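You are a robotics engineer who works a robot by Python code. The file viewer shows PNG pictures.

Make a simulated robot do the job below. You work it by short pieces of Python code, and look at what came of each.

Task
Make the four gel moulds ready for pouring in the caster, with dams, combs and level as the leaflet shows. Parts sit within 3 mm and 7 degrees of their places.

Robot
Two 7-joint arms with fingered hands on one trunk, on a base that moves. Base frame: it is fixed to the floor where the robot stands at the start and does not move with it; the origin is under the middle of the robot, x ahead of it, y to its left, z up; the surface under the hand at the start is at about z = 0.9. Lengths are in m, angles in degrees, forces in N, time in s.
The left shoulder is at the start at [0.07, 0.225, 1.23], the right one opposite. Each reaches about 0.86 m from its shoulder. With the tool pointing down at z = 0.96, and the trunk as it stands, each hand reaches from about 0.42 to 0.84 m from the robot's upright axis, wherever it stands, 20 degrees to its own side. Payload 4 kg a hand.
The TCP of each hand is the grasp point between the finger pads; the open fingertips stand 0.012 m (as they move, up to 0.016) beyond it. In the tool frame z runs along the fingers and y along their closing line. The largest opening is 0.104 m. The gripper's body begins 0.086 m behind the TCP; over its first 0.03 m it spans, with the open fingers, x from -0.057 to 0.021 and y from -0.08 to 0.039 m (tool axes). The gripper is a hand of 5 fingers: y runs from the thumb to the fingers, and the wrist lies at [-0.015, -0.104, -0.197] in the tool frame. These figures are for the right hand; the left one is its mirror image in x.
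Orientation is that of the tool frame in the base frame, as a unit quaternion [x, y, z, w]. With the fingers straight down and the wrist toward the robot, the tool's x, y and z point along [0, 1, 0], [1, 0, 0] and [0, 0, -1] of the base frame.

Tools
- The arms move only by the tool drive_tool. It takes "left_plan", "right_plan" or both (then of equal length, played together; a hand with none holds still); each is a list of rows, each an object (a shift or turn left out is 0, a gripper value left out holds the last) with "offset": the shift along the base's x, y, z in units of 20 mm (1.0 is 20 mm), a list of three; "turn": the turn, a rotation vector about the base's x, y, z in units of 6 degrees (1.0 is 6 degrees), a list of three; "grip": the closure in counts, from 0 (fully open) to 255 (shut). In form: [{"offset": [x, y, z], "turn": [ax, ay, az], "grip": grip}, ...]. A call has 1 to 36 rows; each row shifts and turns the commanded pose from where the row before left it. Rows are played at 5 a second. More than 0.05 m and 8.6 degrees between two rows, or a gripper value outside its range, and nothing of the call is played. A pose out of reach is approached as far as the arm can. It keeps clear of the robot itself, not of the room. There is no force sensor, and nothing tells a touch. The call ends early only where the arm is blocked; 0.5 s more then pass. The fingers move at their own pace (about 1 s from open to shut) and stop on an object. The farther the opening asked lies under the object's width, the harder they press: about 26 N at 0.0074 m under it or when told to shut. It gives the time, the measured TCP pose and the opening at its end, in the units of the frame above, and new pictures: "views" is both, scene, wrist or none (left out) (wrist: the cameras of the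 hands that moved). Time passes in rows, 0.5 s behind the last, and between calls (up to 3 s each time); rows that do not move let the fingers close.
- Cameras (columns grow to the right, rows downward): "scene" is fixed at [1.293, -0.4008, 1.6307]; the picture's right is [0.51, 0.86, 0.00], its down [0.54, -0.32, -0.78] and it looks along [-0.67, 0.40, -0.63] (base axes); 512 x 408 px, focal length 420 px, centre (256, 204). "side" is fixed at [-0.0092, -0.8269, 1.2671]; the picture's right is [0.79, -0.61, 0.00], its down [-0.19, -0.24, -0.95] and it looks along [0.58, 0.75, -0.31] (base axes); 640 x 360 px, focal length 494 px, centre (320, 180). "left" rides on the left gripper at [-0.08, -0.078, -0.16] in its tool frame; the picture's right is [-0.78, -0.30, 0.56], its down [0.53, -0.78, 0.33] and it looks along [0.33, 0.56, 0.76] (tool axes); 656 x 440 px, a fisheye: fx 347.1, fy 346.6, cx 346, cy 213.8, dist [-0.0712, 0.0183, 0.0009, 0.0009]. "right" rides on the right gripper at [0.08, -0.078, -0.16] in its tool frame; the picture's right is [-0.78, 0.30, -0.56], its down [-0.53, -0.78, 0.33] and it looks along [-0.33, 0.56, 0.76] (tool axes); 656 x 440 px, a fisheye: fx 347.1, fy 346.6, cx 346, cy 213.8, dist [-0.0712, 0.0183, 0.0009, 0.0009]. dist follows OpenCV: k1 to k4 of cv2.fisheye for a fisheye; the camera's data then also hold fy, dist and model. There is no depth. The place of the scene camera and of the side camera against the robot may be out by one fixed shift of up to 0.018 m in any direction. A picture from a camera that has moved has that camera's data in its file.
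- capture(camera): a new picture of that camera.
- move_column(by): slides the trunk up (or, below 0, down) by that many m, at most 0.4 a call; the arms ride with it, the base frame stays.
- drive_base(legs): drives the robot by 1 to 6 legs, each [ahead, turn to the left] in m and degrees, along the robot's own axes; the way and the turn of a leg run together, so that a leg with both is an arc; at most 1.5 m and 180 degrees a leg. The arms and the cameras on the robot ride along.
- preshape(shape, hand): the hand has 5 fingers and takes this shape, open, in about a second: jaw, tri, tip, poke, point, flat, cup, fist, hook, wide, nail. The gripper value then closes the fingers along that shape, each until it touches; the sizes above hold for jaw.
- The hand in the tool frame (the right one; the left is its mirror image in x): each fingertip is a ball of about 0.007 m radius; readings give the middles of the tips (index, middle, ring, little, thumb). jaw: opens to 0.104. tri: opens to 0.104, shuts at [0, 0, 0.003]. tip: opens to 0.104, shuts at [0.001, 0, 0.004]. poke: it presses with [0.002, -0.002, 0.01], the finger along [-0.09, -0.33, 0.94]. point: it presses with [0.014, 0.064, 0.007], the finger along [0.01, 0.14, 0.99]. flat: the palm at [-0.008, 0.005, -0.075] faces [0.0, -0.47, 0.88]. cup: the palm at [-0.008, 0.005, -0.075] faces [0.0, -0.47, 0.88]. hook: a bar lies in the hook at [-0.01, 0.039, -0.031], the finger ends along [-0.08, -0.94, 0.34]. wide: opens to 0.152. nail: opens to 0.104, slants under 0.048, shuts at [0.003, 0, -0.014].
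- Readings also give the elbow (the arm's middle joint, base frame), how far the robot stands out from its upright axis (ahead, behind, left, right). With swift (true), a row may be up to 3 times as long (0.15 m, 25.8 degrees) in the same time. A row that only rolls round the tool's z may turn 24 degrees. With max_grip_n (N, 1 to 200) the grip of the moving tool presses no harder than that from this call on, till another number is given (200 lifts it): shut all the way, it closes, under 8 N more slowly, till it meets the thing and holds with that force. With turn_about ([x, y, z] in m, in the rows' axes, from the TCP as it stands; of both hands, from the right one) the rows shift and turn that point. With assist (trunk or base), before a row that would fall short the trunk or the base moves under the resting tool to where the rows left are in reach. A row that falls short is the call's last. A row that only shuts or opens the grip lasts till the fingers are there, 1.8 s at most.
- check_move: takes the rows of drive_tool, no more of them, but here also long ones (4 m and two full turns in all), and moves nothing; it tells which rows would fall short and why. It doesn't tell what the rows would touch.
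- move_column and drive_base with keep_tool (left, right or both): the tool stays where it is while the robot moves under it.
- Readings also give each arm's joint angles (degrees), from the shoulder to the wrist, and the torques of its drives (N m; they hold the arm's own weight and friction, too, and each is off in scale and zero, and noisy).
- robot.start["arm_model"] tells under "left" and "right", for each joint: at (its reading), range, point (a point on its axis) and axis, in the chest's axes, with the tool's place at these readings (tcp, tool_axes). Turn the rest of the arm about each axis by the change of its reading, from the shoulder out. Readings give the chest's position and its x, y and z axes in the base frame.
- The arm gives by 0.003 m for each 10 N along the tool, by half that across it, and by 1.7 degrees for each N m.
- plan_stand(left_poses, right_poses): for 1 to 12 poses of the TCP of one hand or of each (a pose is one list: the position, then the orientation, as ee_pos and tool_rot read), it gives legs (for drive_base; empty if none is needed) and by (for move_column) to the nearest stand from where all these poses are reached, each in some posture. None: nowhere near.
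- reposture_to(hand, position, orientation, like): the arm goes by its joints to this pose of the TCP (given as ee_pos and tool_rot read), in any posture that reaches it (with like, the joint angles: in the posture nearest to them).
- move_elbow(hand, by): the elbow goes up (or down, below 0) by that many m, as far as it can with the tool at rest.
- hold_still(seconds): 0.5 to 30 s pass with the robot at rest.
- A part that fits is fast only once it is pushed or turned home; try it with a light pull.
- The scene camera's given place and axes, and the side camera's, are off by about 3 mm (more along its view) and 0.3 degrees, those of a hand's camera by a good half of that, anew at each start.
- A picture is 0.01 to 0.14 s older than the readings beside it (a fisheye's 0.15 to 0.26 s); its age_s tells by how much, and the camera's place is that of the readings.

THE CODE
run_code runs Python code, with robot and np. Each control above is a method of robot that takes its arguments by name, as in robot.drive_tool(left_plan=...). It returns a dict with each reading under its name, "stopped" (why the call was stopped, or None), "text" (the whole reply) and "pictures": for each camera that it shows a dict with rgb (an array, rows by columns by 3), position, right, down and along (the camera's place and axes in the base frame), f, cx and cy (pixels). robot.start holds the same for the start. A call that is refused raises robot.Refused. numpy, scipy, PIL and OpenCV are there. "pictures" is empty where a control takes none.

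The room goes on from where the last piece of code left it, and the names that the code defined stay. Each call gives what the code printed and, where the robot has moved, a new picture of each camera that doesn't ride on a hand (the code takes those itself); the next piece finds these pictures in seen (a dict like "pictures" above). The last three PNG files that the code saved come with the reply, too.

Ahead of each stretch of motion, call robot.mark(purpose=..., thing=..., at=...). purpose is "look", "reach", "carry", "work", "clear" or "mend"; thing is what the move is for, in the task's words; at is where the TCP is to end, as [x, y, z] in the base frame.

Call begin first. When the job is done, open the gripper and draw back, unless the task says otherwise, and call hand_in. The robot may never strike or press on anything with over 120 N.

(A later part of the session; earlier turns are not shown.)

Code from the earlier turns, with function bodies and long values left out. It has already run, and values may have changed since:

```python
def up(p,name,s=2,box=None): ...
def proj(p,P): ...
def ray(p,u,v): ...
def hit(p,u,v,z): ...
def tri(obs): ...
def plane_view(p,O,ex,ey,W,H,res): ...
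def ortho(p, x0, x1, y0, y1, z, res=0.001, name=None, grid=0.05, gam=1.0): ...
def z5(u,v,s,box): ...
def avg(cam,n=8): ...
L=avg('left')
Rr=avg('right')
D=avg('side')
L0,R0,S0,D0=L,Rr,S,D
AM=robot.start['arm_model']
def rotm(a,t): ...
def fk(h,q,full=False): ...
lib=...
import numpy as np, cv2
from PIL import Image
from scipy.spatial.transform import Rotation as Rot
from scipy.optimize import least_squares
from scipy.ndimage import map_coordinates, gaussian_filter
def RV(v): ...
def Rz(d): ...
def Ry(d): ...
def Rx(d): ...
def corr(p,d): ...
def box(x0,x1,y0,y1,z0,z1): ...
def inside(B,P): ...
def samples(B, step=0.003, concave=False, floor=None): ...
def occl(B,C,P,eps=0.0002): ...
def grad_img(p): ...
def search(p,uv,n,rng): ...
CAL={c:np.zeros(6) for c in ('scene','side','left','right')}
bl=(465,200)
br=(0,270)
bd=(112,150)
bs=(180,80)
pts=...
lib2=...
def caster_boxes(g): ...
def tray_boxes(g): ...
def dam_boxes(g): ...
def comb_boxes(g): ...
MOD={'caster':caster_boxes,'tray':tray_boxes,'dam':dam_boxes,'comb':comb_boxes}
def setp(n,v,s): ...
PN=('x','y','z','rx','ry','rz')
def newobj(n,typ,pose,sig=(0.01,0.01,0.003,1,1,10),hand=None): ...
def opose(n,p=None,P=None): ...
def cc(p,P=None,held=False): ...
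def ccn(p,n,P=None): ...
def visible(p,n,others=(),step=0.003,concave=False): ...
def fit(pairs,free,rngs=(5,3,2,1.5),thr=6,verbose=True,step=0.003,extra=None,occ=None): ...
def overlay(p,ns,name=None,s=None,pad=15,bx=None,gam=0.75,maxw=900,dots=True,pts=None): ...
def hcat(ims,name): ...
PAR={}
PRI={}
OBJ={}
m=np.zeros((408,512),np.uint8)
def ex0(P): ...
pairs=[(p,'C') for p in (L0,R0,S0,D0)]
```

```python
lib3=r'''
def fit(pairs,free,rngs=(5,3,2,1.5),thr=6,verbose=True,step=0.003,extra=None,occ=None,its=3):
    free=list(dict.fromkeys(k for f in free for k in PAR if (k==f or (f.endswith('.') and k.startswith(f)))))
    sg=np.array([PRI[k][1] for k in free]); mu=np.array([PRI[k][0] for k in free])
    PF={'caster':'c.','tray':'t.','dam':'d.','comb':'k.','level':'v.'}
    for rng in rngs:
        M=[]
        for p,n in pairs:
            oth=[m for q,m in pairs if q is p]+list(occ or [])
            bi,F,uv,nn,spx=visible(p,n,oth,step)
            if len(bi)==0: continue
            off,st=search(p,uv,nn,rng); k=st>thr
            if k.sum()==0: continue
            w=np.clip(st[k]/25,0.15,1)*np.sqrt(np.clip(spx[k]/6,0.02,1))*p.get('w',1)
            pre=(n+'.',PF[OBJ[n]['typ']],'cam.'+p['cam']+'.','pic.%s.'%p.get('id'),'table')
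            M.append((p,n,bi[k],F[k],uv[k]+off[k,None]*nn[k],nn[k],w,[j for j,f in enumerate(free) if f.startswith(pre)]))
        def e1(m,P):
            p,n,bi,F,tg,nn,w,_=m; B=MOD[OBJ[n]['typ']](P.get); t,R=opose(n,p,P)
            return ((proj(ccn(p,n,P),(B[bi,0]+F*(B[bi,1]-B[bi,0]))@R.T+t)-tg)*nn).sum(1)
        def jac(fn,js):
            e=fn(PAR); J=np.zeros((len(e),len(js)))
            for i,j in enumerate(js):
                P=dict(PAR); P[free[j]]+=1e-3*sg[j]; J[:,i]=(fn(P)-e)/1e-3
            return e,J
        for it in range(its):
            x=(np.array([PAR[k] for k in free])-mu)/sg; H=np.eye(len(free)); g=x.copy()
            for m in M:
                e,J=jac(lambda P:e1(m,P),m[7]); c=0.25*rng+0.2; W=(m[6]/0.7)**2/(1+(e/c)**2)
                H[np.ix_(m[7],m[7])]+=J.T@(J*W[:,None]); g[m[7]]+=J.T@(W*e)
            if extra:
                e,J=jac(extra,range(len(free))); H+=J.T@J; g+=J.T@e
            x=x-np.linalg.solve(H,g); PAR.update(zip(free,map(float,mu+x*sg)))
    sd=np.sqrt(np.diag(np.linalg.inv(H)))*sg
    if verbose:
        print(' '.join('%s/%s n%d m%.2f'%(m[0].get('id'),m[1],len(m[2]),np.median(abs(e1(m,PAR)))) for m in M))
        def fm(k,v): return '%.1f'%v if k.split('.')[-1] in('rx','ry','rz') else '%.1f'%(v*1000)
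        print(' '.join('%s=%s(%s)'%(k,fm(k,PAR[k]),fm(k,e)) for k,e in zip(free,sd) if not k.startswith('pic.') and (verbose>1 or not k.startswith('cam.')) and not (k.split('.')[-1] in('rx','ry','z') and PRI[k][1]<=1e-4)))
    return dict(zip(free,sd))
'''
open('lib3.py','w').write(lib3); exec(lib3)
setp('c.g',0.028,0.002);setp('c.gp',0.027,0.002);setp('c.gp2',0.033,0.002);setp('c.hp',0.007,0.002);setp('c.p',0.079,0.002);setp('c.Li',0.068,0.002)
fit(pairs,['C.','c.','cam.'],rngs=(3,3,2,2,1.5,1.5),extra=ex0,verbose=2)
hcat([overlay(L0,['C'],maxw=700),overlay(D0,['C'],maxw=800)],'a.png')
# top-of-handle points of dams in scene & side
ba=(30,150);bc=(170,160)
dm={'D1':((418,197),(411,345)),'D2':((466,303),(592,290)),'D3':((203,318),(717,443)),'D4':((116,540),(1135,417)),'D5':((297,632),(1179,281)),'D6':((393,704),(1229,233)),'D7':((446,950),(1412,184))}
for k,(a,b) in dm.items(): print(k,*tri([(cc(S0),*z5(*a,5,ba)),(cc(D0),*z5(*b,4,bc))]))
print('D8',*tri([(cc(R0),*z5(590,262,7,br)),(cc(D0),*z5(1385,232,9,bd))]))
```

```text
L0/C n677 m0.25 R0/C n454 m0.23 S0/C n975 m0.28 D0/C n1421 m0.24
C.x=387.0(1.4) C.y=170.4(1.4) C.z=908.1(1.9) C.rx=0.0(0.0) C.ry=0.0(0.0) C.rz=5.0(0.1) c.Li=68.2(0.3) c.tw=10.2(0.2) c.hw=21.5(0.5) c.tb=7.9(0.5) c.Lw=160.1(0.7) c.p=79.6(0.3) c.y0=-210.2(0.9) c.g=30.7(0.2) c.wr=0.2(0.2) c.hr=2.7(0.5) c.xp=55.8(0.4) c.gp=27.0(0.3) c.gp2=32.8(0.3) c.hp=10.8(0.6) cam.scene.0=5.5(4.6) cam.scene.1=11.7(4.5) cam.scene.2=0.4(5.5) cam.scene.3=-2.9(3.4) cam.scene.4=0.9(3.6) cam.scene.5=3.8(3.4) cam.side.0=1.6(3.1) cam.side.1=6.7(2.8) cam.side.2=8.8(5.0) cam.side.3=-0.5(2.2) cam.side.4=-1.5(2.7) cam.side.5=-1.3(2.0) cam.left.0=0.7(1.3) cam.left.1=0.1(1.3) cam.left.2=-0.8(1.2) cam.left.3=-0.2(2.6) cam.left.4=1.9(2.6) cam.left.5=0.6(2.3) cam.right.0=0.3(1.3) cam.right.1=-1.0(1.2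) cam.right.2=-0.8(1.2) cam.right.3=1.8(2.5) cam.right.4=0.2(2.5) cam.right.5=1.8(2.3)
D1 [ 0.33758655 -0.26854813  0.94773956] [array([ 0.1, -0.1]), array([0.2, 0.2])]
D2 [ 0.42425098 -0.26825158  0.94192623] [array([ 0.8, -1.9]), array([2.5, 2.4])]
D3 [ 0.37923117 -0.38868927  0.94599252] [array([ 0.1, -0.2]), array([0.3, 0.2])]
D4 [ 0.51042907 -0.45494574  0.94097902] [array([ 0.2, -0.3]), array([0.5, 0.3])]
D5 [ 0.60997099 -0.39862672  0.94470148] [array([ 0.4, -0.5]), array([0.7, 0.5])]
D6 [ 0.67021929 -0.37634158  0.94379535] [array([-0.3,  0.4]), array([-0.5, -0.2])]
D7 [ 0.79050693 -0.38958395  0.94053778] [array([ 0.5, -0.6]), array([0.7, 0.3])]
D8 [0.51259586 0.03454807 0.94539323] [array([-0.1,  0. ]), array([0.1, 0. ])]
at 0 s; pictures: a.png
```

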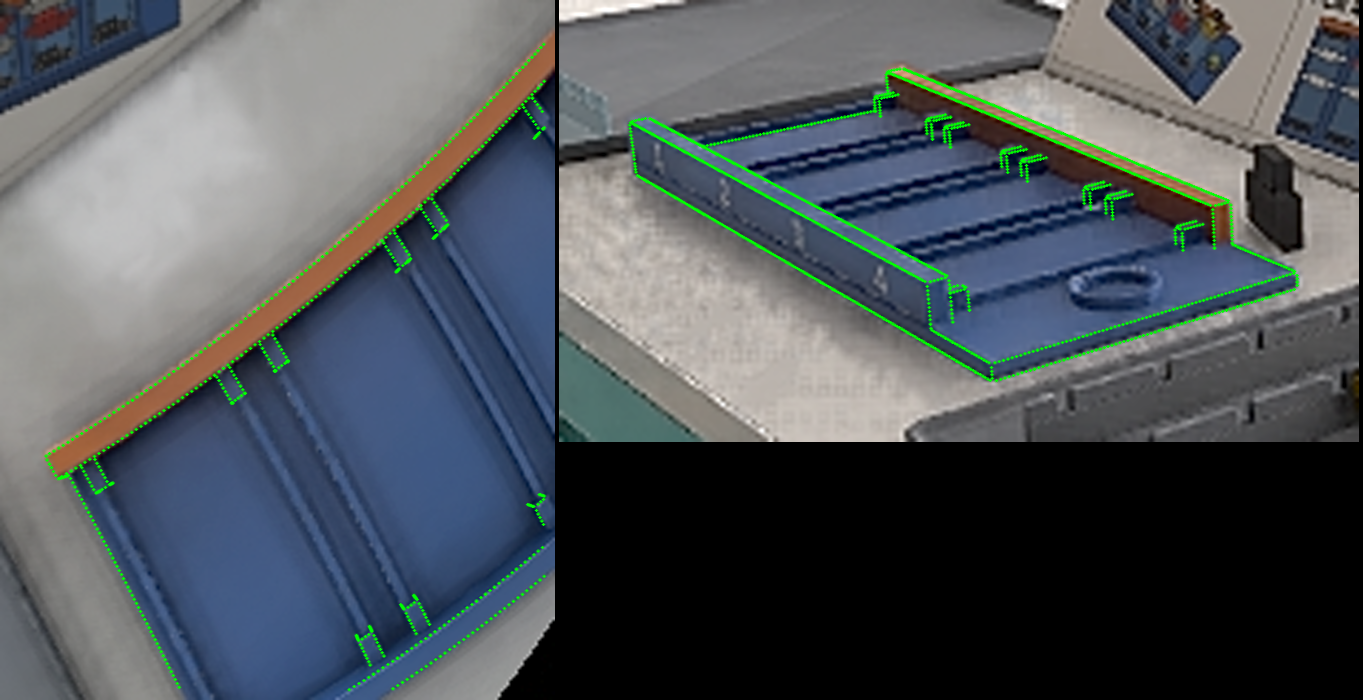

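```python
def score(pairs,sigma=1.0):
    s=0;n=0
    for p,o in pairs:
        bi,F,uv,nn,spx=visible(p,o,(),0.004)
        if len(bi)==0: continue
        g=grad_img(p); a=uv+nn*sigma; b=uv-nn*sigma
        d=np.stack([map_coordinates(g[...,c],[a[:,1],a[:,0]],order=1)-map_coordinates(g[...,c],[b[:,1],b[:,0]],order=1) for c in range(3)],-1)
        w=np.clip(spx,0,8); s+=(np.sqrt(np.linalg.norm(d,axis=1))*w).sum(); n+=w.sum()
    return s/max(n,1e-6)
def grid(n,pairs,**kw):
    import itertools
    base={k:PAR[n+'.'+k] for k in kw}; best=(-1,None)
    for v in itertools.product(*kw.values()):
        for k,x in zip(kw,v): PAR[n+'.'+k]=base[k]+x
        s=score(pairs)
        if s>best[0]: best=(s,v)
    for k,x in zip(kw,best[1]): setp(n+'.'+k,base[k]+x,PRI[n+'.'+k][1])
    return best
setp('c.g',0.0285,0.0004);setp('c.wr',0.004,0.0002);setp('c.hr',0.005,0.0004);setp('c.p',0.08,0.0005)
setp('table',0.900,0.004)
for k,v in dict(t=0.0055,w=0.026,h=0.028,t2=0.0055,w2=0.014,h2=0.044).items(): setp('d.'+k,v,0.002)
for k,v in dict(a=0.055,b=0.028,h=0.028,t=0.003,n=0.035,w=0.003,d=0.007,f=0.003).items(): setp('t.'+k,v,0.0015 if k in 'abhn' else 0.0006)
DP={'D1':(0.3376,-0.2685),'D2':(0.422,-0.268),'D3':(0.379,-0.3887),'D4':(0.510,-0.455),'D5':(0.610,-0.3986),'D6':(0.670,-0.376),'D7':(0.7905,-0.3896),'D8':(0.5126,0.0345)}
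for n,xy in DP.items():
    newobj(n,'dam',(*xy,0.003 if n in('D1','D2') else 0,0,0,0),(0.005,0.005,0.002 if n in('D1','D2') else 1e-5,1e-4,1e-4,10)); OBJ[n]['ontable']=True
    pr=[(S0,n),(D0,n)] if n!='D8' else [(R0,n),(D0,n)]
    print(n,grid(n,pr,rz=np.arange(-90,90,6)))
dp=[(p,n) for n in DP for p in (S0,D0)]+[(R0,'D8'),(R0,'D5')]
fit(dp,[n+'.' for n in DP]+['d.','table'],rngs=(3,2,1.5))
TP={'T1':(0.247,0.433,90),'T2':(0.265,0.72,-50),'T3':(0.672,0.685,40),'T4':(0.715,0.525,-3)}
for n,v in TP.items():
    newobj(n,'tray',(v[0],v[1],0.003 if n=='T1' else 0,0,0,v[2]),(0.01,0.01,0.002 if n=='T1' else 1e-5,1e-4,1e-4,10)); OBJ[n]['ontable']=True
for n,c in (('T1',[(539,237),(662,193),(714,228),(591,277)]),('T3',[(1279,427),(1468,444)]),('T4',[(1124,492),(1268,598),(1340,566)]),('T2',[(906,177),(980,188)])):
    print(n,[np.round(hit(cc(S0),*z5(*u,5,bs),0.902)[:2],3) for u in c])
print('level',tri([(cc(S0),*z5(577,236,10,(275,90))),(cc(D0),*z5(235,358,8,(50,110)))]))
hcat([overlay(S0,list(DP)[:7],maxw=700),overlay(D0,list(DP),maxw=850)],'a.png')
```

```text
D1 (np.float64(6.1449287952973295), (np.int64(-36),))
D2 (np.float64(4.605534518496504), (np.int64(48),))
D3 (np.float64(6.76373995213723), (np.int64(-48),))
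D4 (np.float64(7.133113985554129), (np.int64(60),))
D5 (np.float64(8.198087497736102), (np.int64(-54),))
D6 (np.float64(8.638551847077393), (np.int64(-12),))
D7 (np.float64(7.690118423966118), (np.int64(48),))
D8 (np.float64(7.131899316783984), (np.int64(-12),))
S0/D1 n102 m0.19 D0/D1 n139 m0.23 S0/D2 n61 m0.76 D0/D2 n103 m0.47 S0/D3 n102 m0.48 D0/D3 n116 m0.17 S0/D4 n107 m0.58 D0/D4 n116 m0.24 S0/D5 n85 m0.50 D0/D5 n124 m0.29 S0/D6 n123 m0.36 D0/D6 n107 m0.31 S0/D7 n103 m0.37 D0/D7 n115 m0.25 S0/D8 n59 m0.61 D0/D8 n111 m0.30 R0/D8 n105 m0.19 R0/D5 n91 m0.63
D1.x=334.7(0.4) D1.y=-270.2(0.6) D1.z=3.8(0.6) D1.rz=-31.1(0.7) D2.x=419.3(1.0) D2.y=-268.3(1.2) D2.z=3.9(0.8) D2.rz=49.9(3.3) D3.x=376.2(0.5) D3.y=-390.4(0.5) D3.rz=-48.7(0.7) D4.x=507.2(0.5) D4.y=-457.0(0.3) D4.rz=68.1(1.3) D5.x=609.7(0.3) D5.y=-398.9(0.3) D5.rz=-57.0(0.7) D6.x=670.3(0.5) D6.y=-376.7(0.4) D6.rz=-13.3(1.5) D7.x=787.1(0.5) D7.y=-389.9(0.3) D7.rz=52.2(1.5) D8.x=514.0(0.2) D8.y=35.4(0.4) D8.rz=-13.3(0.7) d.t=5.7(0.1) d.w=26.1(0.2) d.h=26.7(0.4) d.t2=5.4(0.2) d.w2=14.3(0.3) d.h2=42.5(0.3) table=900.3(0.3)
T1 [array([0.229, 0.368]), array([0.221, 0.482]), array([0.283, 0.482]), array([0.294, 0.367])]
T3 [array([0.662, 0.622]), array([0.733, 0.705])]
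T4 [array([0.662, 0.49 ]), array([0.775, 0.483]), array([0.775, 0.54 ])]
T2 [array([0.294, 0.65 ]), array([0.335, 0.685])]
level (array([0.25920246, 0.54187395, 0.92376495]), [array([ 0. , -0.3]), array([0.2, 0.3])])
at 0 s; pictures: a.png
```

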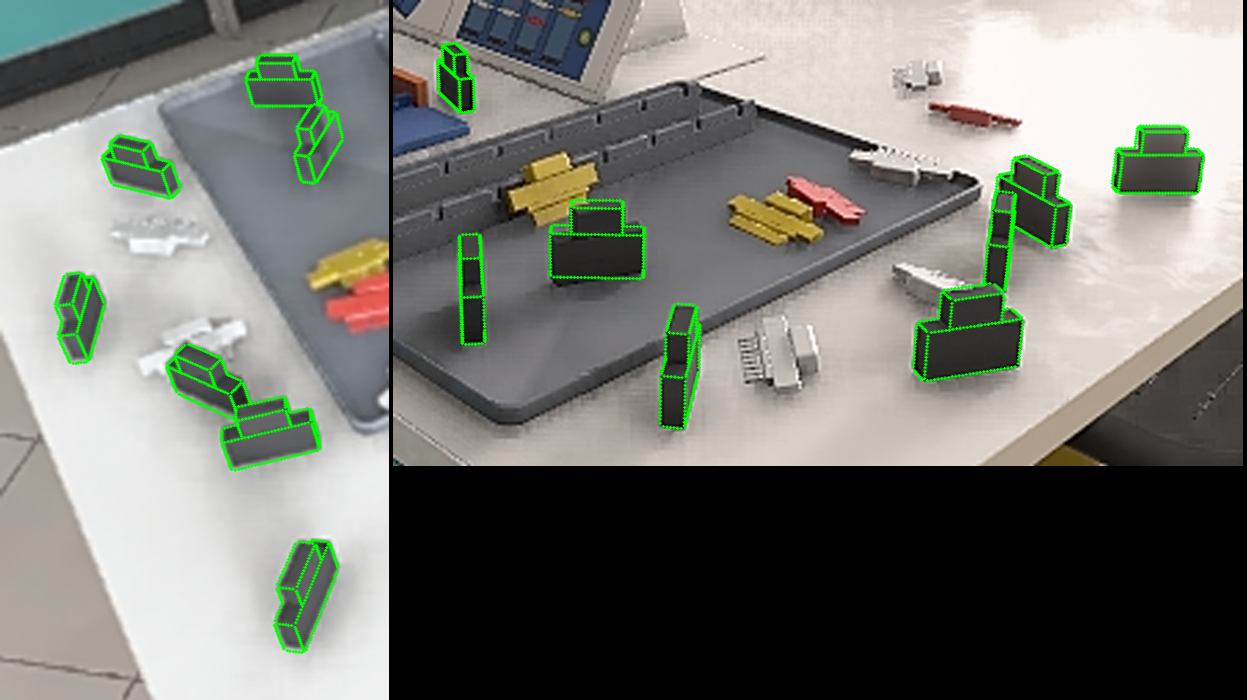

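```python
setp('D2.rz',80,10);setp('D2.x',0.421,0.005)
TP={'T1':(0.257,0.425,94),'T2':(0.275,0.705,-50),'T3':(0.676,0.682,50),'T4':(0.720,0.515,-3)}
for n,v in TP.items():
    newobj(n,'tray',(v[0],v[1],0.003 if n=='T1' else 0,0,0,v[2]),(0.01,0.01,0.002 if n=='T1' else 1e-5,1e-4,1e-4,10)); OBJ[n]['ontable']=True
m=S0['mask'].astype(np.uint8); cv2.fillPoly(m,[np.array([[345,80],[372,80],[372,102],[364,110],[350,112]])],1); S0['mask']=m>0
m=np.zeros((360,640),np.uint8); cv2.fillPoly(m,[np.array([[0,0],[390,0],[380,70],[350,200],[212,160],[236,98],[62,100],[73,170],[0,190]])],1); m[150:,150:]=0; D0['mask']=m>0
m=np.zeros((440,656),np.uint8); cv2.fillPoly(m,[np.array([[0,280],[105,272],[180,190],[245,147],[345,175],[345,205],[300,228],[262,238],[335,315],[405,365],[400,392],[335,375],[235,325],[190,400],[190,440],[0,440]])],1); L0['mask']=m>0
R0['mask']=np.roll(L0['mask'][:,::-1],36,1); R0['mask'][:,:36]=False
tp=[(S0,'T1'),(D0,'T1'),(S0,'T2'),(D0,'T2'),(S0,'T3'),(D0,'T3'),(S0,'T4'),(L0,'T4')]
for n in TP: print(n,grid(n,[q for q in tp if q[1]==n],x=np.arange(-3,4)*0.003,y=np.arange(-3,4)*0.003,rz=[-6,-3,0,3,6]))
fit(tp+[(S0,'D2'),(D0,'D2')],[n+'.' for n in TP]+['D2.'],rngs=(3,2,1.5))
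dp=[q for q in dp if not(q[0] is S0 and q[1]=='D8')]
fit(pairs+dp+tp,['C.','c.','cam.','t.','d.','table']+[n+'.' for n in list(TP)+list(DP)],rngs=(2,1.5,1.5),extra=lambda P:np.r_[(P['C.z']-P['c.tb']-P['table'])/0.0002],verbose=2)
hcat([overlay(S0,list(TP),maxw=900),overlay(L0,['T4'],maxw=400)],'a.png');overlay(D0,['T1','T2','T3'],'b.png',maxw=1000);
```

```text
T1 (np.float64(5.9960039918896495), (np.float64(0.006), np.float64(-0.009000000000000001), 0))
T2 (np.float64(6.2461454827668295), (np.float64(0.0), np.float64(0.003), 3))
T3 (np.float64(5.126356570702562), (np.float64(0.0), np.float64(0.0), 0))
T4 (np.float64(5.221319509632037), (np.float64(0.0), np.float64(0.0), -3))
S0/T1 n389 m0.24 D0/T1 n333 m0.44 S0/T2 n225 m0.49 D0/T2 n223 m0.52 S0/T3 n377 m0.49 D0/T3 n367 m0.70 S0/T4 n321 m0.39 L0/T4 n104 m0.85 S0/D2 n95 m0.50 D0/D2 n121 m0.15
T1.x=262.9(0.5) T1.y=417.2(0.8) T1.z=3.2(0.5) T1.rz=94.7(0.6) T2.x=274.2(0.7) T2.y=706.4(1.1) T2.rz=-46.3(1.0) T3.x=676.5(0.6) T3.y=682.9(0.9) T3.rz=49.6(0.7) T4.x=718.5(0.6) T4.y=513.4(0.4) T4.rz=-5.2(0.6) D2.x=418.3(0.6) D2.y=-269.5(0.7) D2.z=3.3(0.5) D2.rz=73.4(1.8)
L0/C n711 m0.16 R0/C n442 m0.11 S0/C n945 m0.38 D0/C n1399 m0.22 S0/D1 n100 m0.20 D0/D1 n112 m0.21 S0/D2 n86 m0.35 D0/D2 n111 m0.18 S0/D3 n94 m0.25 D0/D3 n105 m0.13 S0/D4 n100 m0.29 D0/D4 n109 m0.21 S0/D5 n89 m0.23 D0/D5 n106 m0.24 S0/D6 n115 m0.23 D0/D6 n97 m0.19 S0/D7 n99 m0.18 D0/D7 n105 m0.16 D0/D8 n100 m0.19 R0/D8 n98 m0.16 R0/D5 n108 m0.38 S0/T1 n388 m0.18 D0/T1 n370 m0.38 S0/T2 n225 m0.36 D0/T2 n226 m0.40 S0/T3 n394 m0.25 D0/T3 n398 m0.33 S0/T4 n340 m0.23 L0/T4 n160 m0.30
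C.x=387.5(1.1) C.y=170.1(1.1) C.z=911.2(1.4) C.rx=0.0(0.0) C.ry=-0.0(0.0) C.rz=5.1(0.1) c.Li=67.9(0.2) c.tw=10.1(0.2) c.hw=20.8(0.4) c.tb=8.5(0.4) c.Lw=159.7(0.5) c.p=80.2(0.2) c.y0=-210.1(0.6) c.g=29.5(0.1) c.wr=3.5(0.1) c.hr=5.4(0.3) c.xp=55.8(0.4) c.gp=27.2(0.2) c.gp2=33.0(0.2) c.hp=9.0(0.5) cam.scene.0=6.3(3.1) cam.scene.1=7.6(2.5) cam.scene.2=-4.3(2.8) cam.scene.3=-4.7(1.8) cam.scene.4=1.8(2.4) cam.scene.5=-0.2(1.3) cam.side.0=2.5(2.2) cam.side.1=4.0(1.6) cam.side.2=12.5(2.6) cam.side.3=-1.0(1.1) cam.side.4=-2.0(2.0) cam.side.5=-2.8(1.0) cam.left.0=0.4(1.1) cam.left.1=-0.2(1.2) cam.left.2=-1.0(1.1) cam.left.3=-0.7(2.4) cam.left.4=2.2(2.1) cam.left.5=0.2(2.1) cam.right.0=-0.4(1.1) cam.right.1=-0.5(1.1) cam.right.2=0.2(1.1) cam.right.3=0.8(2.3) cam.right.4=0.4(1.9) cam.right.5=2.2(2.0) t.a=54.9(0.4) t.b=28.0(0.3) t.h=28.6(0.5) t.t=1.6(0.4) t.n=34.9(0.8) t.w=3.2(0.5) t.d=7.0(0.5) t.f=2.8(0.5) d.t=5.6(0.1) d.w=25.9(0.2) d.h=26.4(0.4) d.t2=5.4(0.2) d.w2=13.9(0.2) d.h2=42.2(0.3) table=902.7(1.4) T1.x=263.4(1.5) T1.y=418.4(1.8) T1.z=3.7(0.6) T1.rz=94.8(0.6) T2.x=275.4(1.9) T2.y=705.7(2.6) T2.rz=-45.6(0.9) T3.x=677.5(1.8) T3.y=685.6(2.3) T3.rz=48.9(0.7) T4.x=718.4(1.6) T4.y=516.0(1.8) T4.rz=-2.9(0.5) D1.x=336.2(1.3) D1.y=-269.8(1.4) D1.z=3.8(0.6) D1.rz=-30.8(0.7) D2.x=419.3(1.3) D2.y=-269.3(1.4) D2.z=3.7(0.6) D2.rz=73.0(1.8) D3.x=377.7(1.4) D3.y=-389.6(1.4) D3.rz=-49.0(0.7) D4.x=508.7(1.4) D4.y=-455.4(1.5) D4.rz=67.7(1.2) D5.x=609.4(1.3) D5.y=-398.1(1.4) D5.rz=-56.5(0.7) D6.x=671.7(1.4) D6.y=-375.6(1.4) D6.rz=-14.1(1.4) D7.x=788.3(1.6) D7.y=-388.3(1.5) D7.rz=51.8(1.4) D8.x=514.0(1.0) D8.y=34.7(1.1) D8.rz=-13.2(0.7)
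at 0 s; pictures: a.png, b.png
```

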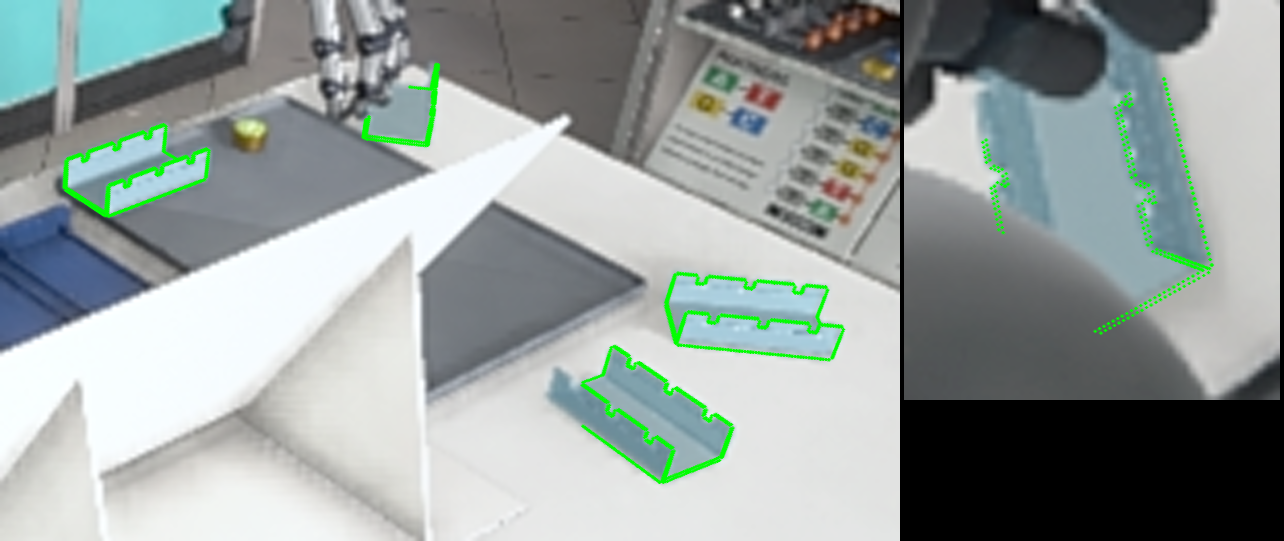

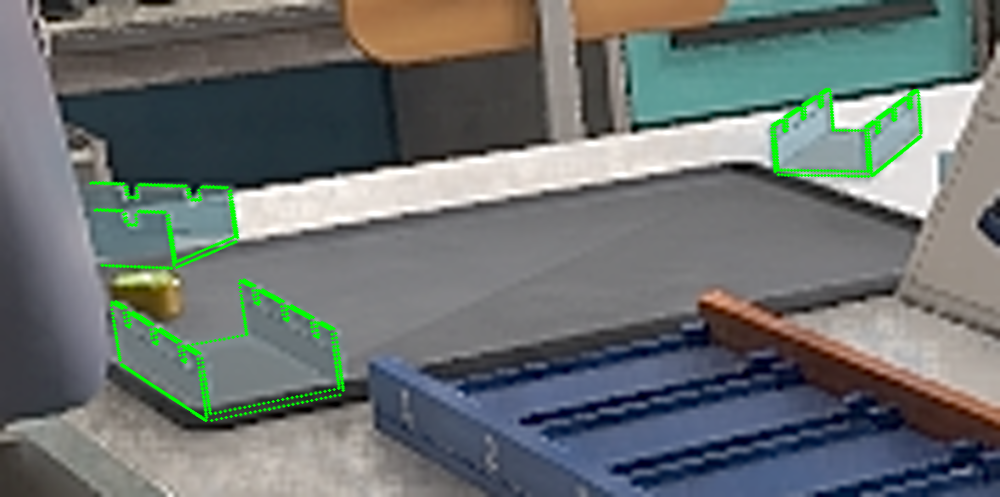

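```python
lib4=r'''
LIM=np.array(AM['left']['range'])
Q0={h:fk(h,[0]*7)[1] for h in ('left','right')}
WT={'left':np.array([0.015,-0.104,-0.197]),'right':np.array([-0.015,-0.104,-0.197])}
for h in WT:
    P_,Q_,p_,a_=fk(h,[0]*7,True); WT[h]=(p_[5]-P_)@Q_
def ik_all(h,P,Q,phis=np.radians(np.arange(-180,180,5))):
    # P,Q in chest frame; returns q (n,7), elbow (n,3)
    s=1 if h=='left' else -1; Sh=np.array([0.0698,0.225*s,0]); W=P+Q@WT[h]; v=W-Sh; d=np.linalg.norm(v)
    a=np.array([0.02,0,-0.33]); b=np.array([-0.02,0,-0.31]); la,lb=np.linalg.norm(a),np.linalg.norm(b)
    c=(d*d-la*la-lb*lb)/(2*la*lb)
    if abs(c)>1: return np.zeros((0,7)),np.zeros((0,3))
    q4=np.arccos(c)+np.arctan2(0.02,0.33)+np.arctan2(0.02,0.31)
    R4=RV([0,-q4,0]); w0=a+R4@b; u0=w0/d; n0=a-u0*(a@u0); n0/=np.linalg.norm(n0); F0=np.array([u0,n0,np.cross(u0,n0)]).T
    u=v/d; e1=np.array([0,0,-1.])-u*(-u[2]); e1/=np.linalg.norm(e1); e2=np.cross(u,e1)*s
    n=np.cos(phis)[:,None]*e1+np.sin(phis)[:,None]*e2
    F=np.stack([np.tile(u,(len(n),1)),n,np.cross(u,n)],-1); Rs=F@F0.T; E=Sh+Rs@a
    e=Rot.from_matrix(Rs).as_euler('YXZ'); Rw=np.transpose(Rs@R4,(0,2,1))@Q@Q0[h].T; w=Rot.from_matrix(Rw).as_euler('ZYZ')
    out=[];el=[];wrap=lambda x:(x+180)%360-180
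    for e_ in (e,np.stack([e[:,0]+np.pi,np.pi-e[:,1],e[:,2]+np.pi],-1)):
        for w_ in (w,np.stack([w[:,0]+np.pi,-w[:,1],w[:,2]+np.pi],-1)):
            out.append(wrap(np.degrees(np.stack([-e_[:,0],s*e_[:,1],s*e_[:,2],np.full(len(e),q4),s*w_[:,0],-w_[:,1],s*w_[:,2]],-1)))); el.append(E)
    return np.vstack(out),np.vstack(el)
def margin(q): return np.minimum(q-LIM[:,0],LIM[:,1]-q).min(-1)
def chest(base):
    x,y,th,dz=base; return np.array([x,y,1.2304+dz]),Rz(th)
def best_ik(h,P,Q,base=(0,0,0,0),sign=None,zmin=1.0):
    c,R=chest(base); Pc=(np.asarray(P)-c)@R; Qc=R.T@Q; q,E=ik_all(h,Pc,Qc)
    if len(q)==0: return -99,None,None
    s=1 if h=='left' else -1; m=margin(q)
    Wp=Pc+Qc@WT[h]
    # trunk clearance (rough): elbow, mid forearm, wrist
    for X in (E,(E+Wp)/2,np.tile(Wp,(len(E),1))):
        dd=np.hypot(np.maximum(abs(X[:,0]-0.03)-0.04,0),np.maximum(abs(X[:,1])-0.08,0))-0.16
        m=np.minimum(m,dd*400+10)
    m=np.where(E[:,2]+c[2]<zmin,-50,m)
    if sign: m=np.where(np.sign(q[:,5])==sign,m,-90)
    i=m.argmax(); return round(float(m[i])),q[i].round(),(R@E[i]+c).round(2)
Qd=np.array([[0,1,0],[1,0,0],[0,0,-1.]]).T
def down(yaw): return Rz(yaw)@Qd
'''
open('lib4.py','w').write(lib4); exec(lib4)
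for h in ('left','right'):
    P_,Q_=fk(h,AM[h]['at']); q,E=ik_all(h,P_,Q_); i=np.abs(q-AM[h]['at']).sum(1).argmin(); print(q[i].round(),AM[h]['at'])
def cpt(x,y,z=0):
    t,R=opose('C'); return t+R@np.array([x,y,z])
bays=[0.12,0.04,-0.04,-0.12]
tasks=[('left','level',(0.26,0.543,0.92),(45,0,-45,-85)),('left','ring',cpt(0,-0.185,0.012),(0,-45,-85))]
tasks+=[('left',n,opose(n)[0]+[0,0,0.02],[(PAR[n+'.rz']+90+k+180)%360-180 for k in (0,180)]) for n in TP]
tasks+=[('left','bay%d'%(i+1),cpt(0,bays[i],0.02),(-85,)) for i in (0,3)]
tasks+=[('right',n,opose(n)[0]+[0,0,0.035],[(PAR[n+'.rz']+k+180)%360-180 for k in (0,180)]) for n in DP]
tasks+=[('right','dam%d%+d'%(i+1,s),cpt(0.062*s,bays[i],0.035),(5,95)) for i in (0,3) for s in (1,-1)]
stands=[(0,0,0,0),(0,0,0,0.15),(-0.08,0,0,0),(-0.08,0,0,0.1),(-0.15,0,0,0),(-0.15,0,0,0.1)]
print(stands)
for h,n,P_,yaws in tasks:
    print(h,n,' | '.join('%d:'%y+' '.join('%3d'%best_ik(h,P_,down(y),b)[0] for b in stands) for y in yaws))
```

```text
[  46.   53.  -11.  117.   56. -105.   29.] [45.86, 53.32, -11.55, 116.67, 56.67, -104.94, 28.92]
[  92.   32.  -68.   97. -118.   95. -123.] [91.82, 32.11, -67.33, 96.5, -118.89, 95.01, -122.86]
[(0, 0, 0, 0), (0, 0, 0, 0.15), (-0.08, 0, 0, 0), (-0.08, 0, 0, 0.1), (-0.15, 0, 0, 0), (-0.15, 0, 0, 0.1)]
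left level 45: 12  30  20  30  29  38 | 0: 26  42  31  41  39  49 | -45: 31  52  42  53  53  65 | -85: 42  55  44  46  33  42
left ring 0: 21  31  33  37  39  38 | -45: 19  35  34  43  49  46 | -85: 30  46  47  49  46  42
left T1 -175: 27  33  18  27  18  24 | 4:  1  20   9  19  18  28
left T2 44: 40  50  43  52  52  65 | -135: 13 -99 -99 -99 -99 -99
left T3 138:-99 -99 -99 -99 -99 -99 | -41:-99 -99 -99 -99 -99 -99
left T4 87:-99 -99 -99 -99 -99 -99 | -92:-99 -99 -99 -99 -99 -99
left bay1 -85: 27  43  43  52  52  57
left bay4 -85: 24  40  42  50  56  52
right D1 -30: -8  11   6  15  19  28 | 149: 31  43  29  35  25  31
right D2 72: 29  43  46  53  52  59 | -107: 16  22  19  22  18  22
right D3 -49:  6  23  20  29  34  41 | 130: 28  39  26  33  21  24
right D4 67: 49  54  44  30 -99 -99 | -112: 20  31  21  29  21 -99
right D5 -56: 36  48  42  49  23 -99 | 123:-99 -99 -99 -99 -99 -99
right D6 -14: 60  59  46  31 -99 -99 | 165:-99 -99 -99 -99 -99 -99
right D7 51:-99 -99 -99 -99 -99 -99 | -128:-99 -99 -99 -99 -99 -99
right D8 -13: 30  31  31  29  25  21 | 166: 18 -99 -99 -99 -99 -99
right dam1+1 5: -8 -11 -11 -16 -99 -99 | 95:  5  -2  -8 -99 -99 -99
right dam1-1 5: -9  -5  -6  -5  -6  -7 | 95:  9   9   9   8   5   1
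right dam4+1 5: 33  35  35  34  32  29 | 95: 46  42  40  36  30  24
right dam4-1 5: 11  11  24  32  36  36 | 95: 22  36  38  45  46  44
at 0 s; pictures: none, as the robot has not moved
```

```python
up(D0,'a.png',3.5,(0,60,330,360),)
up(S0,'b.png',3.5,(0,0,400,260))
cS,cD=cc(S0),cc(D0)
print('table near edge',[hit(cS,*u,0.9025)[:2].round(3) for u in ((13,220),(130,173),(250,128),(345,103),(373,98))])
print('side edge',[hit(cD,*u,0.9025)[:2].round(3) for u in ((70,180),(150,236),(310,355))])
print('plinth behind',[hit(cS,*u,0)[:2].round(3) for u in ((0,213),(110,178),(240,131),(320,104))])
for u in ((85,210),(97,355),(160,275),(165,355)):
    w=ray(cD,*u);o=cD['position']; n=np.array([np.cos(np.radians(5)),np.sin(np.radians(5)),0])
    print([ (o+w*(d-o@n)/(w@n)).round(3) for d in (0.23,0.25,0.27)])
```

```text
table near edge [array([ 0.272, -0.523]), array([ 0.219, -0.194]), array([0.165, 0.255]), array([0.182, 0.672]), array([0.204, 0.796])]
side edge [array([0.206, 0.401]), array([ 0.245, -0.021]), array([ 0.275, -0.445])]
plinth behind [array([-1.119, -0.734]), array([-1.141, -0.069]), array([-1.25 ,  0.979]), array([-1.308,  1.806])]
[array([0.206, 0.283, 0.865]), array([0.22 , 0.356, 0.839]), array([0.233, 0.429, 0.812])]
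[array([0.198, 0.372, 0.44 ]), array([0.211, 0.451, 0.386]), array([0.225, 0.53 , 0.332])]
[array([ 0.237, -0.074,  0.853]), array([ 0.253, -0.025,  0.826]), array([0.269, 0.025, 0.799])]
[array([ 0.236, -0.058,  0.685]), array([ 0.252, -0.007,  0.647]), array([0.267, 0.043, 0.608])]
at 0 s; pictures: a.png, b.png
```

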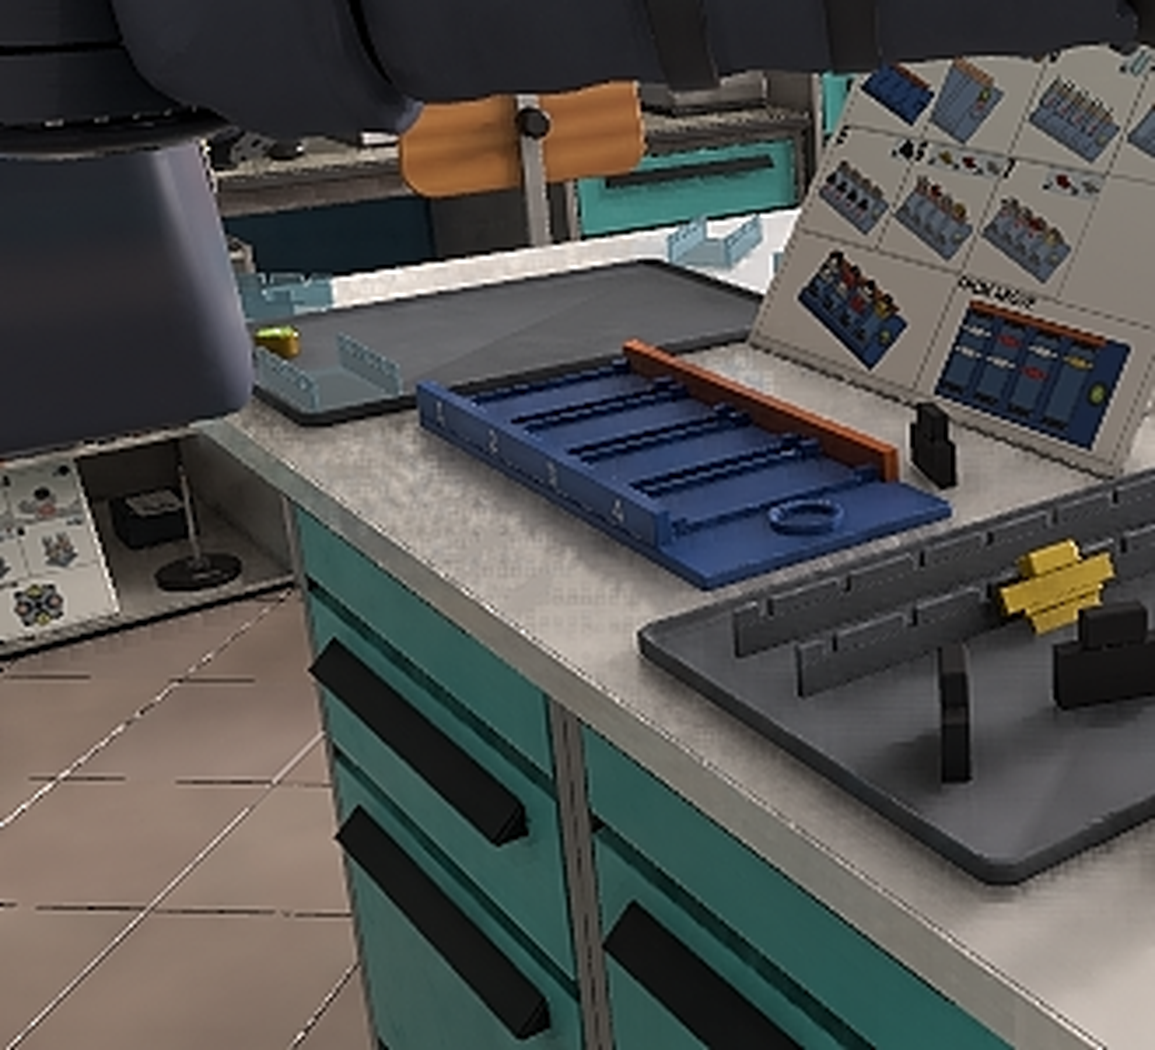

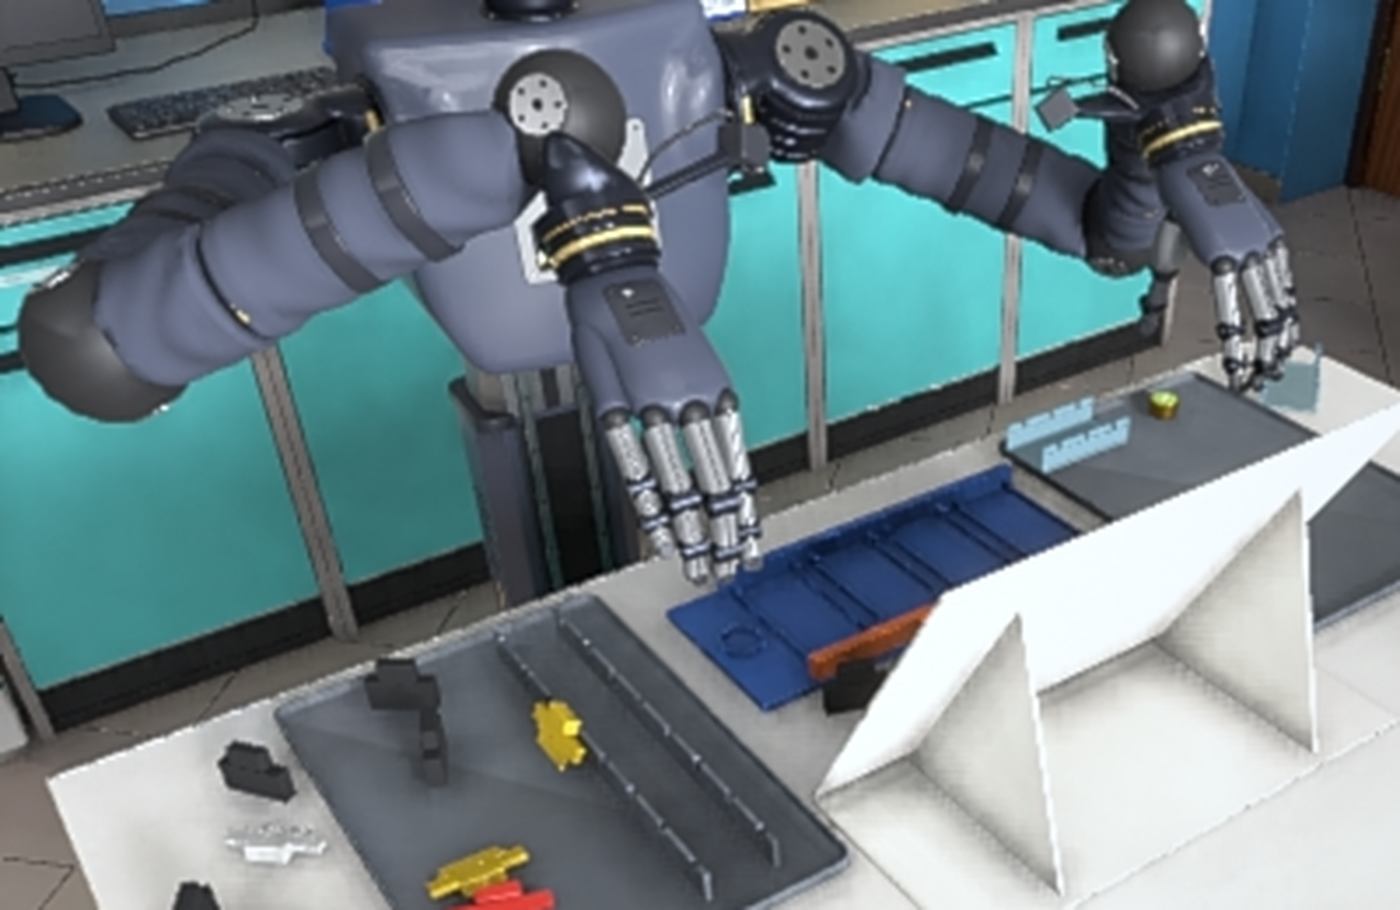

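```python
lib5=r'''
ST={'last':robot.start}; CMD={}; PIC={}; LOG=[]
def pose(h,r=None):
    r=r or ST['last']; return np.array(r[h+'_ee_pos'],float),Rot.from_quat(r[h+'_tool_rot']).as_matrix()
def sync(*hs):
    for h in hs or ('left','right'): CMD[h]=pose(h)
def ang(A,B): return np.degrees(np.linalg.norm(Rot.from_matrix(A@B.T).as_rotvec()))
def path(P0,Q0_,wps,v=0.04,w=7.5,blend=1.2,ramp=2.0,n=None):
    # wps: (P,Q[,slow factor]); v,w per row
    Ps=[np.asarray(P0,float)];Qs=[Q0_];s=[0]
    for wp in wps:
        P=np.asarray(wp[0],float) if wp[0] is not None else Ps[-1]; Q=wp[1] if wp[1] is not None else Qs[-1]; k=wp[2] if len(wp)>2 else 1
        s.append(s[-1]+max(1e-3,k*max(np.linalg.norm(P-Ps[-1])/v,ang(Q,Qs[-1])/w))); Ps.append(P); Qs.append(Q)
    from scipy.spatial.transform import Slerp
    s=np.array(s); Ps=np.array(Ps); T=s[-1]; sl=Slerp(s,Rot.from_matrix(np.array(Qs)))
    ramp=min(ramp,T); N=n or max(1,int(np.ceil(T+ramp-0.05))); rr=min(ramp,N/2); t=np.arange(1,N+1); vv=T/(N-rr)
    u=np.where(t<rr,0.5*vv*t*t/max(rr,1e-6),np.where(t>N-rr,T-0.5*vv*(N-t)**2/max(rr,1e-6),vv*(t-rr/2)))
    out=[]
    for x in u:
        b=min(blend,x,T-x); xs=np.clip(x+np.linspace(-b,b,21),0,T)
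        out.append((np.array([np.interp(xs,s,Ps[:,i]).mean() for i in range(3)]),sl(xs).mean().as_matrix()))
    return out,u,s
def rows_of(P,Q,ps,grips=None):
    R=[]
    for i,(p,q) in enumerate(ps):
        r={'offset':[float(x) for x in (p-P)/0.02],'turn':[float(x) for x in np.degrees(Rot.from_matrix(q@Q.T).as_rotvec())/6]}
        if grips and i in grips: r['grip']=int(grips[i])
        R.append(r); P,Q=p,q
    return R
def G(gap): return int(np.clip(round(255*(1-gap/0.104)),0,255))
def yaw_of(Q): return np.degrees(np.arctan2(Q[1,1],Q[0,1]))
def rep(r,hs):
    for h in hs:
        P,Q=pose(h,r); e=''
        if h in CMD: e=' err %s mm %.1f deg'%(((P-CMD[h][0])*1000).round(1),ang(Q,CMD[h][1]))
        print('%s t=%.1f P=%s yaw %.1f gap %.1f%s q=%s elbow z %.2f'%(h,r['time_s'],P.round(4),yaw_of(Q),r[h+'_finger_gap']*1000,e,np.round(r[h+'_joint angles']).astype(int).tolist(),r[h+'_elbow'][2]))
    if r.get('stopped'): print('STOPPED',r['stopped'])
def tips(h): return np.array(ST['last'][h+'_fingertips'])
def plan(h,wps,grip=None,at=0,**kw):
    ps,u,s=path(*CMD[h],wps,**kw); g={}
    if grip is not None:
        for k,val in (grip.items() if isinstance(grip,dict) else [(at,grip)]): g[min(len(ps)-1,k) if k>=0 else len(ps)+k]=val
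    return rows_of(*CMD[h],ps,g),ps
def chk(h,wps,**kw):
    R,ps=plan(h,wps,**kw)
    if len(R)>36: R,ps=plan(h,wps,**{**kw,'n':36})
    r=robot.check_move(**{h+'_plan':R}); print(len(R),'rows:',r['text'][:600]); return r
def run(plans,ends,quiet=False,**kw):
    n=max(len(v) for v in plans.values())
    for h in plans: plans[h]=plans[h]+[{}]*(n-len(plans[h]))
    for i in range(0,n,36):
        r=robot.drive_tool(**{h+'_plan':v[i:i+36] for h,v in plans.items()},**kw); ST['last']=r; LOG.append(r['text'])
        if r.get('stopped'): break
    if r.get('stopped'): rep(r,plans); sync(*plans); raise RuntimeError('stopped: '+str(r['stopped']))
    for h in ends: CMD[h]=ends[h]
    if not quiet: rep(r,plans)
    return r
def go(h,wps,purpose=None,thing=None,grip=None,at=0,force=None,check=True,quiet=False,pre=(),post=(),**kw):
    R,ps=plan(h,wps,grip,at,**kw); R=list(pre)+R+list(post)
    if check and len(R)<=36:
        c=robot.check_move(**{h+'_plan':R})
        if not okcheck(c): print(c['text']); raise RuntimeError('check failed')
    if purpose: robot.mark(purpose=purpose,thing=thing,at=[round(float(x),4) for x in ps[-1][0]])
    return run({h:R},{h:ps[-1]},quiet,**({'max_grip_n':force} if force else {}))
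def grip(h,val,force=None,extra=0):
    return run({h:[{'grip':int(val)}]+[{}]*extra},{},**({'max_grip_n':force} if force else {}))
def shot(cam,id,n=3,noise=True):
    rs=[robot.capture(camera=cam) for i in range(n+1)][1:]; p=dict(rs[-1]['pictures'][cam])
    p['rgb']=np.mean([np.asarray(r['pictures'][cam]['rgb'],float) for r in rs],0).round().astype(np.uint8)
    p['cam']=cam;p['id']=id;p['tool']={h:pose(h) for h in ('left','right')}; p['tips']={h:tips(h) for h in ('left','right')}
    if cam in('left','right') and noise:
        for i in range(6): setp('pic.%s.%d'%(id,i),0,0.0004 if i<3 else 0.001)
    PIC[id]=p; return p
'''
open('lib5.py','w').write(lib5); exec(lib5); sync()
r=robot.capture(camera='left'); print({k:v for k,v in r.items() if k!='pictures'})
c=chk('left',[((0.26,0.543,0.99),down(-85))]); print(c.keys())
c=chk('left',[((0.1,0.1,0.99),down(-85))])
```

```text
{'stopped': None, 'text': 'taken', 'taken': ''}
14 rows: every row is in reach
left fingertips at the last pose, as now bent (base frame): [[0.259, 0.484, 0.987], [0.276, 0.485, 0.986], [0.293, 0.485, 0.99], [0.307, 0.489, 1.009], [0.254, 0.601, 0.988]]
dict_keys(['stopped', 'text', 'every row is in reach', 'left fingertips at the last pose, as now bent (base frame)', 'pictures'])
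15 rows: left hand would fall short: row 6, 7, 8, 9, 10, 11, 12, 13, 14, 15 (row 6: joint 4 at its end (1 is at the shoulder); short by 0.017 m and 3.0 degrees; the last pose is in reach with the trunk moved by 0.2 m; with assist the robot looks for a place from which the rows are in reach)
left fingertips at the last pose, as now bent (base frame): [[0.098, 0.042, 0.987], [0.115, 0.042, 0.986], [0.132, 0.043, 0.99], [0.146, 0.047, 1.009], [0.093, 0.159, 0.988]]
at 0 s; pictures: scene, side
```

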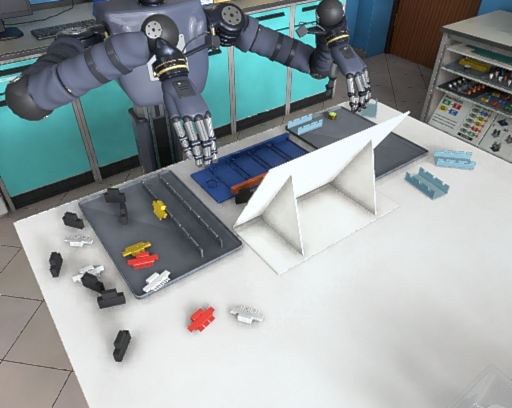

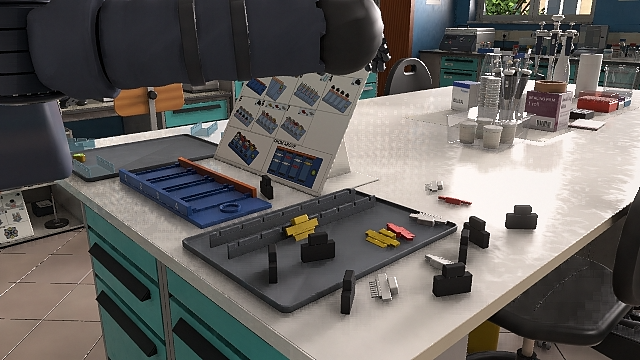

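```python
def okcheck(c): return c['text'].startswith('every row is in reach')
lv=tri([(cc(S0),*z5(577,236,10,(275,90))),(cc(D0),*z5(235,358,8,(50,110)))])[0]; print(lv)
robot.mark(purpose='reach',thing='level',at=[float(lv[0]),float(lv[1]),0.97])
ST['last']=robot.move_column(by=0.12); sync(); rep(ST['last'],['left','right'])
go('left',[((lv[0],lv[1],1.02),down(-80)),((lv[0],lv[1],0.97),down(-85))],grip=G(0.05),at=4)
print(tips('left'),ST['last']['chest position'])
L1=shot('left','L1'); up(L1,'a.png',2)
```

```text
[0.26043385 0.54235042 0.92604926]
left t=2.1 P=[0.5094 0.3409 1.2456] yaw 0.0 gap 103.6 err [0. 0. 0.] mm 0.0 deg q=[46, 53, -12, 117, 56, -105, 29] elbow z 1.22
right t=2.1 P=[ 0.5996 -0.1196  1.2939] yaw 0.0 gap 103.5 err [0. 0. 0.] mm 0.0 deg q=[92, 32, -67, 96, -119, 95, -123] elbow z 1.37
left t=5.2 P=[0.2587 0.5434 0.9692] yaw -84.7 gap 50.1 err [-1.7  1.  -0.8] mm 0.4 deg q=[-33, 57, 36, 84, 98, -98, -107] elbow z 1.20
[[-0.0058  0.0323  0.0038]
 [ 0.0114  0.0324  0.0037]
 [ 0.0265  0.0335  0.    ]
 [ 0.0424  0.0355 -0.0114]
 [-0.0004 -0.0332  0.0035]] [-0.0006, 0.0006, 1.3503]
at 5 s; pictures: scene, side, a.png
```

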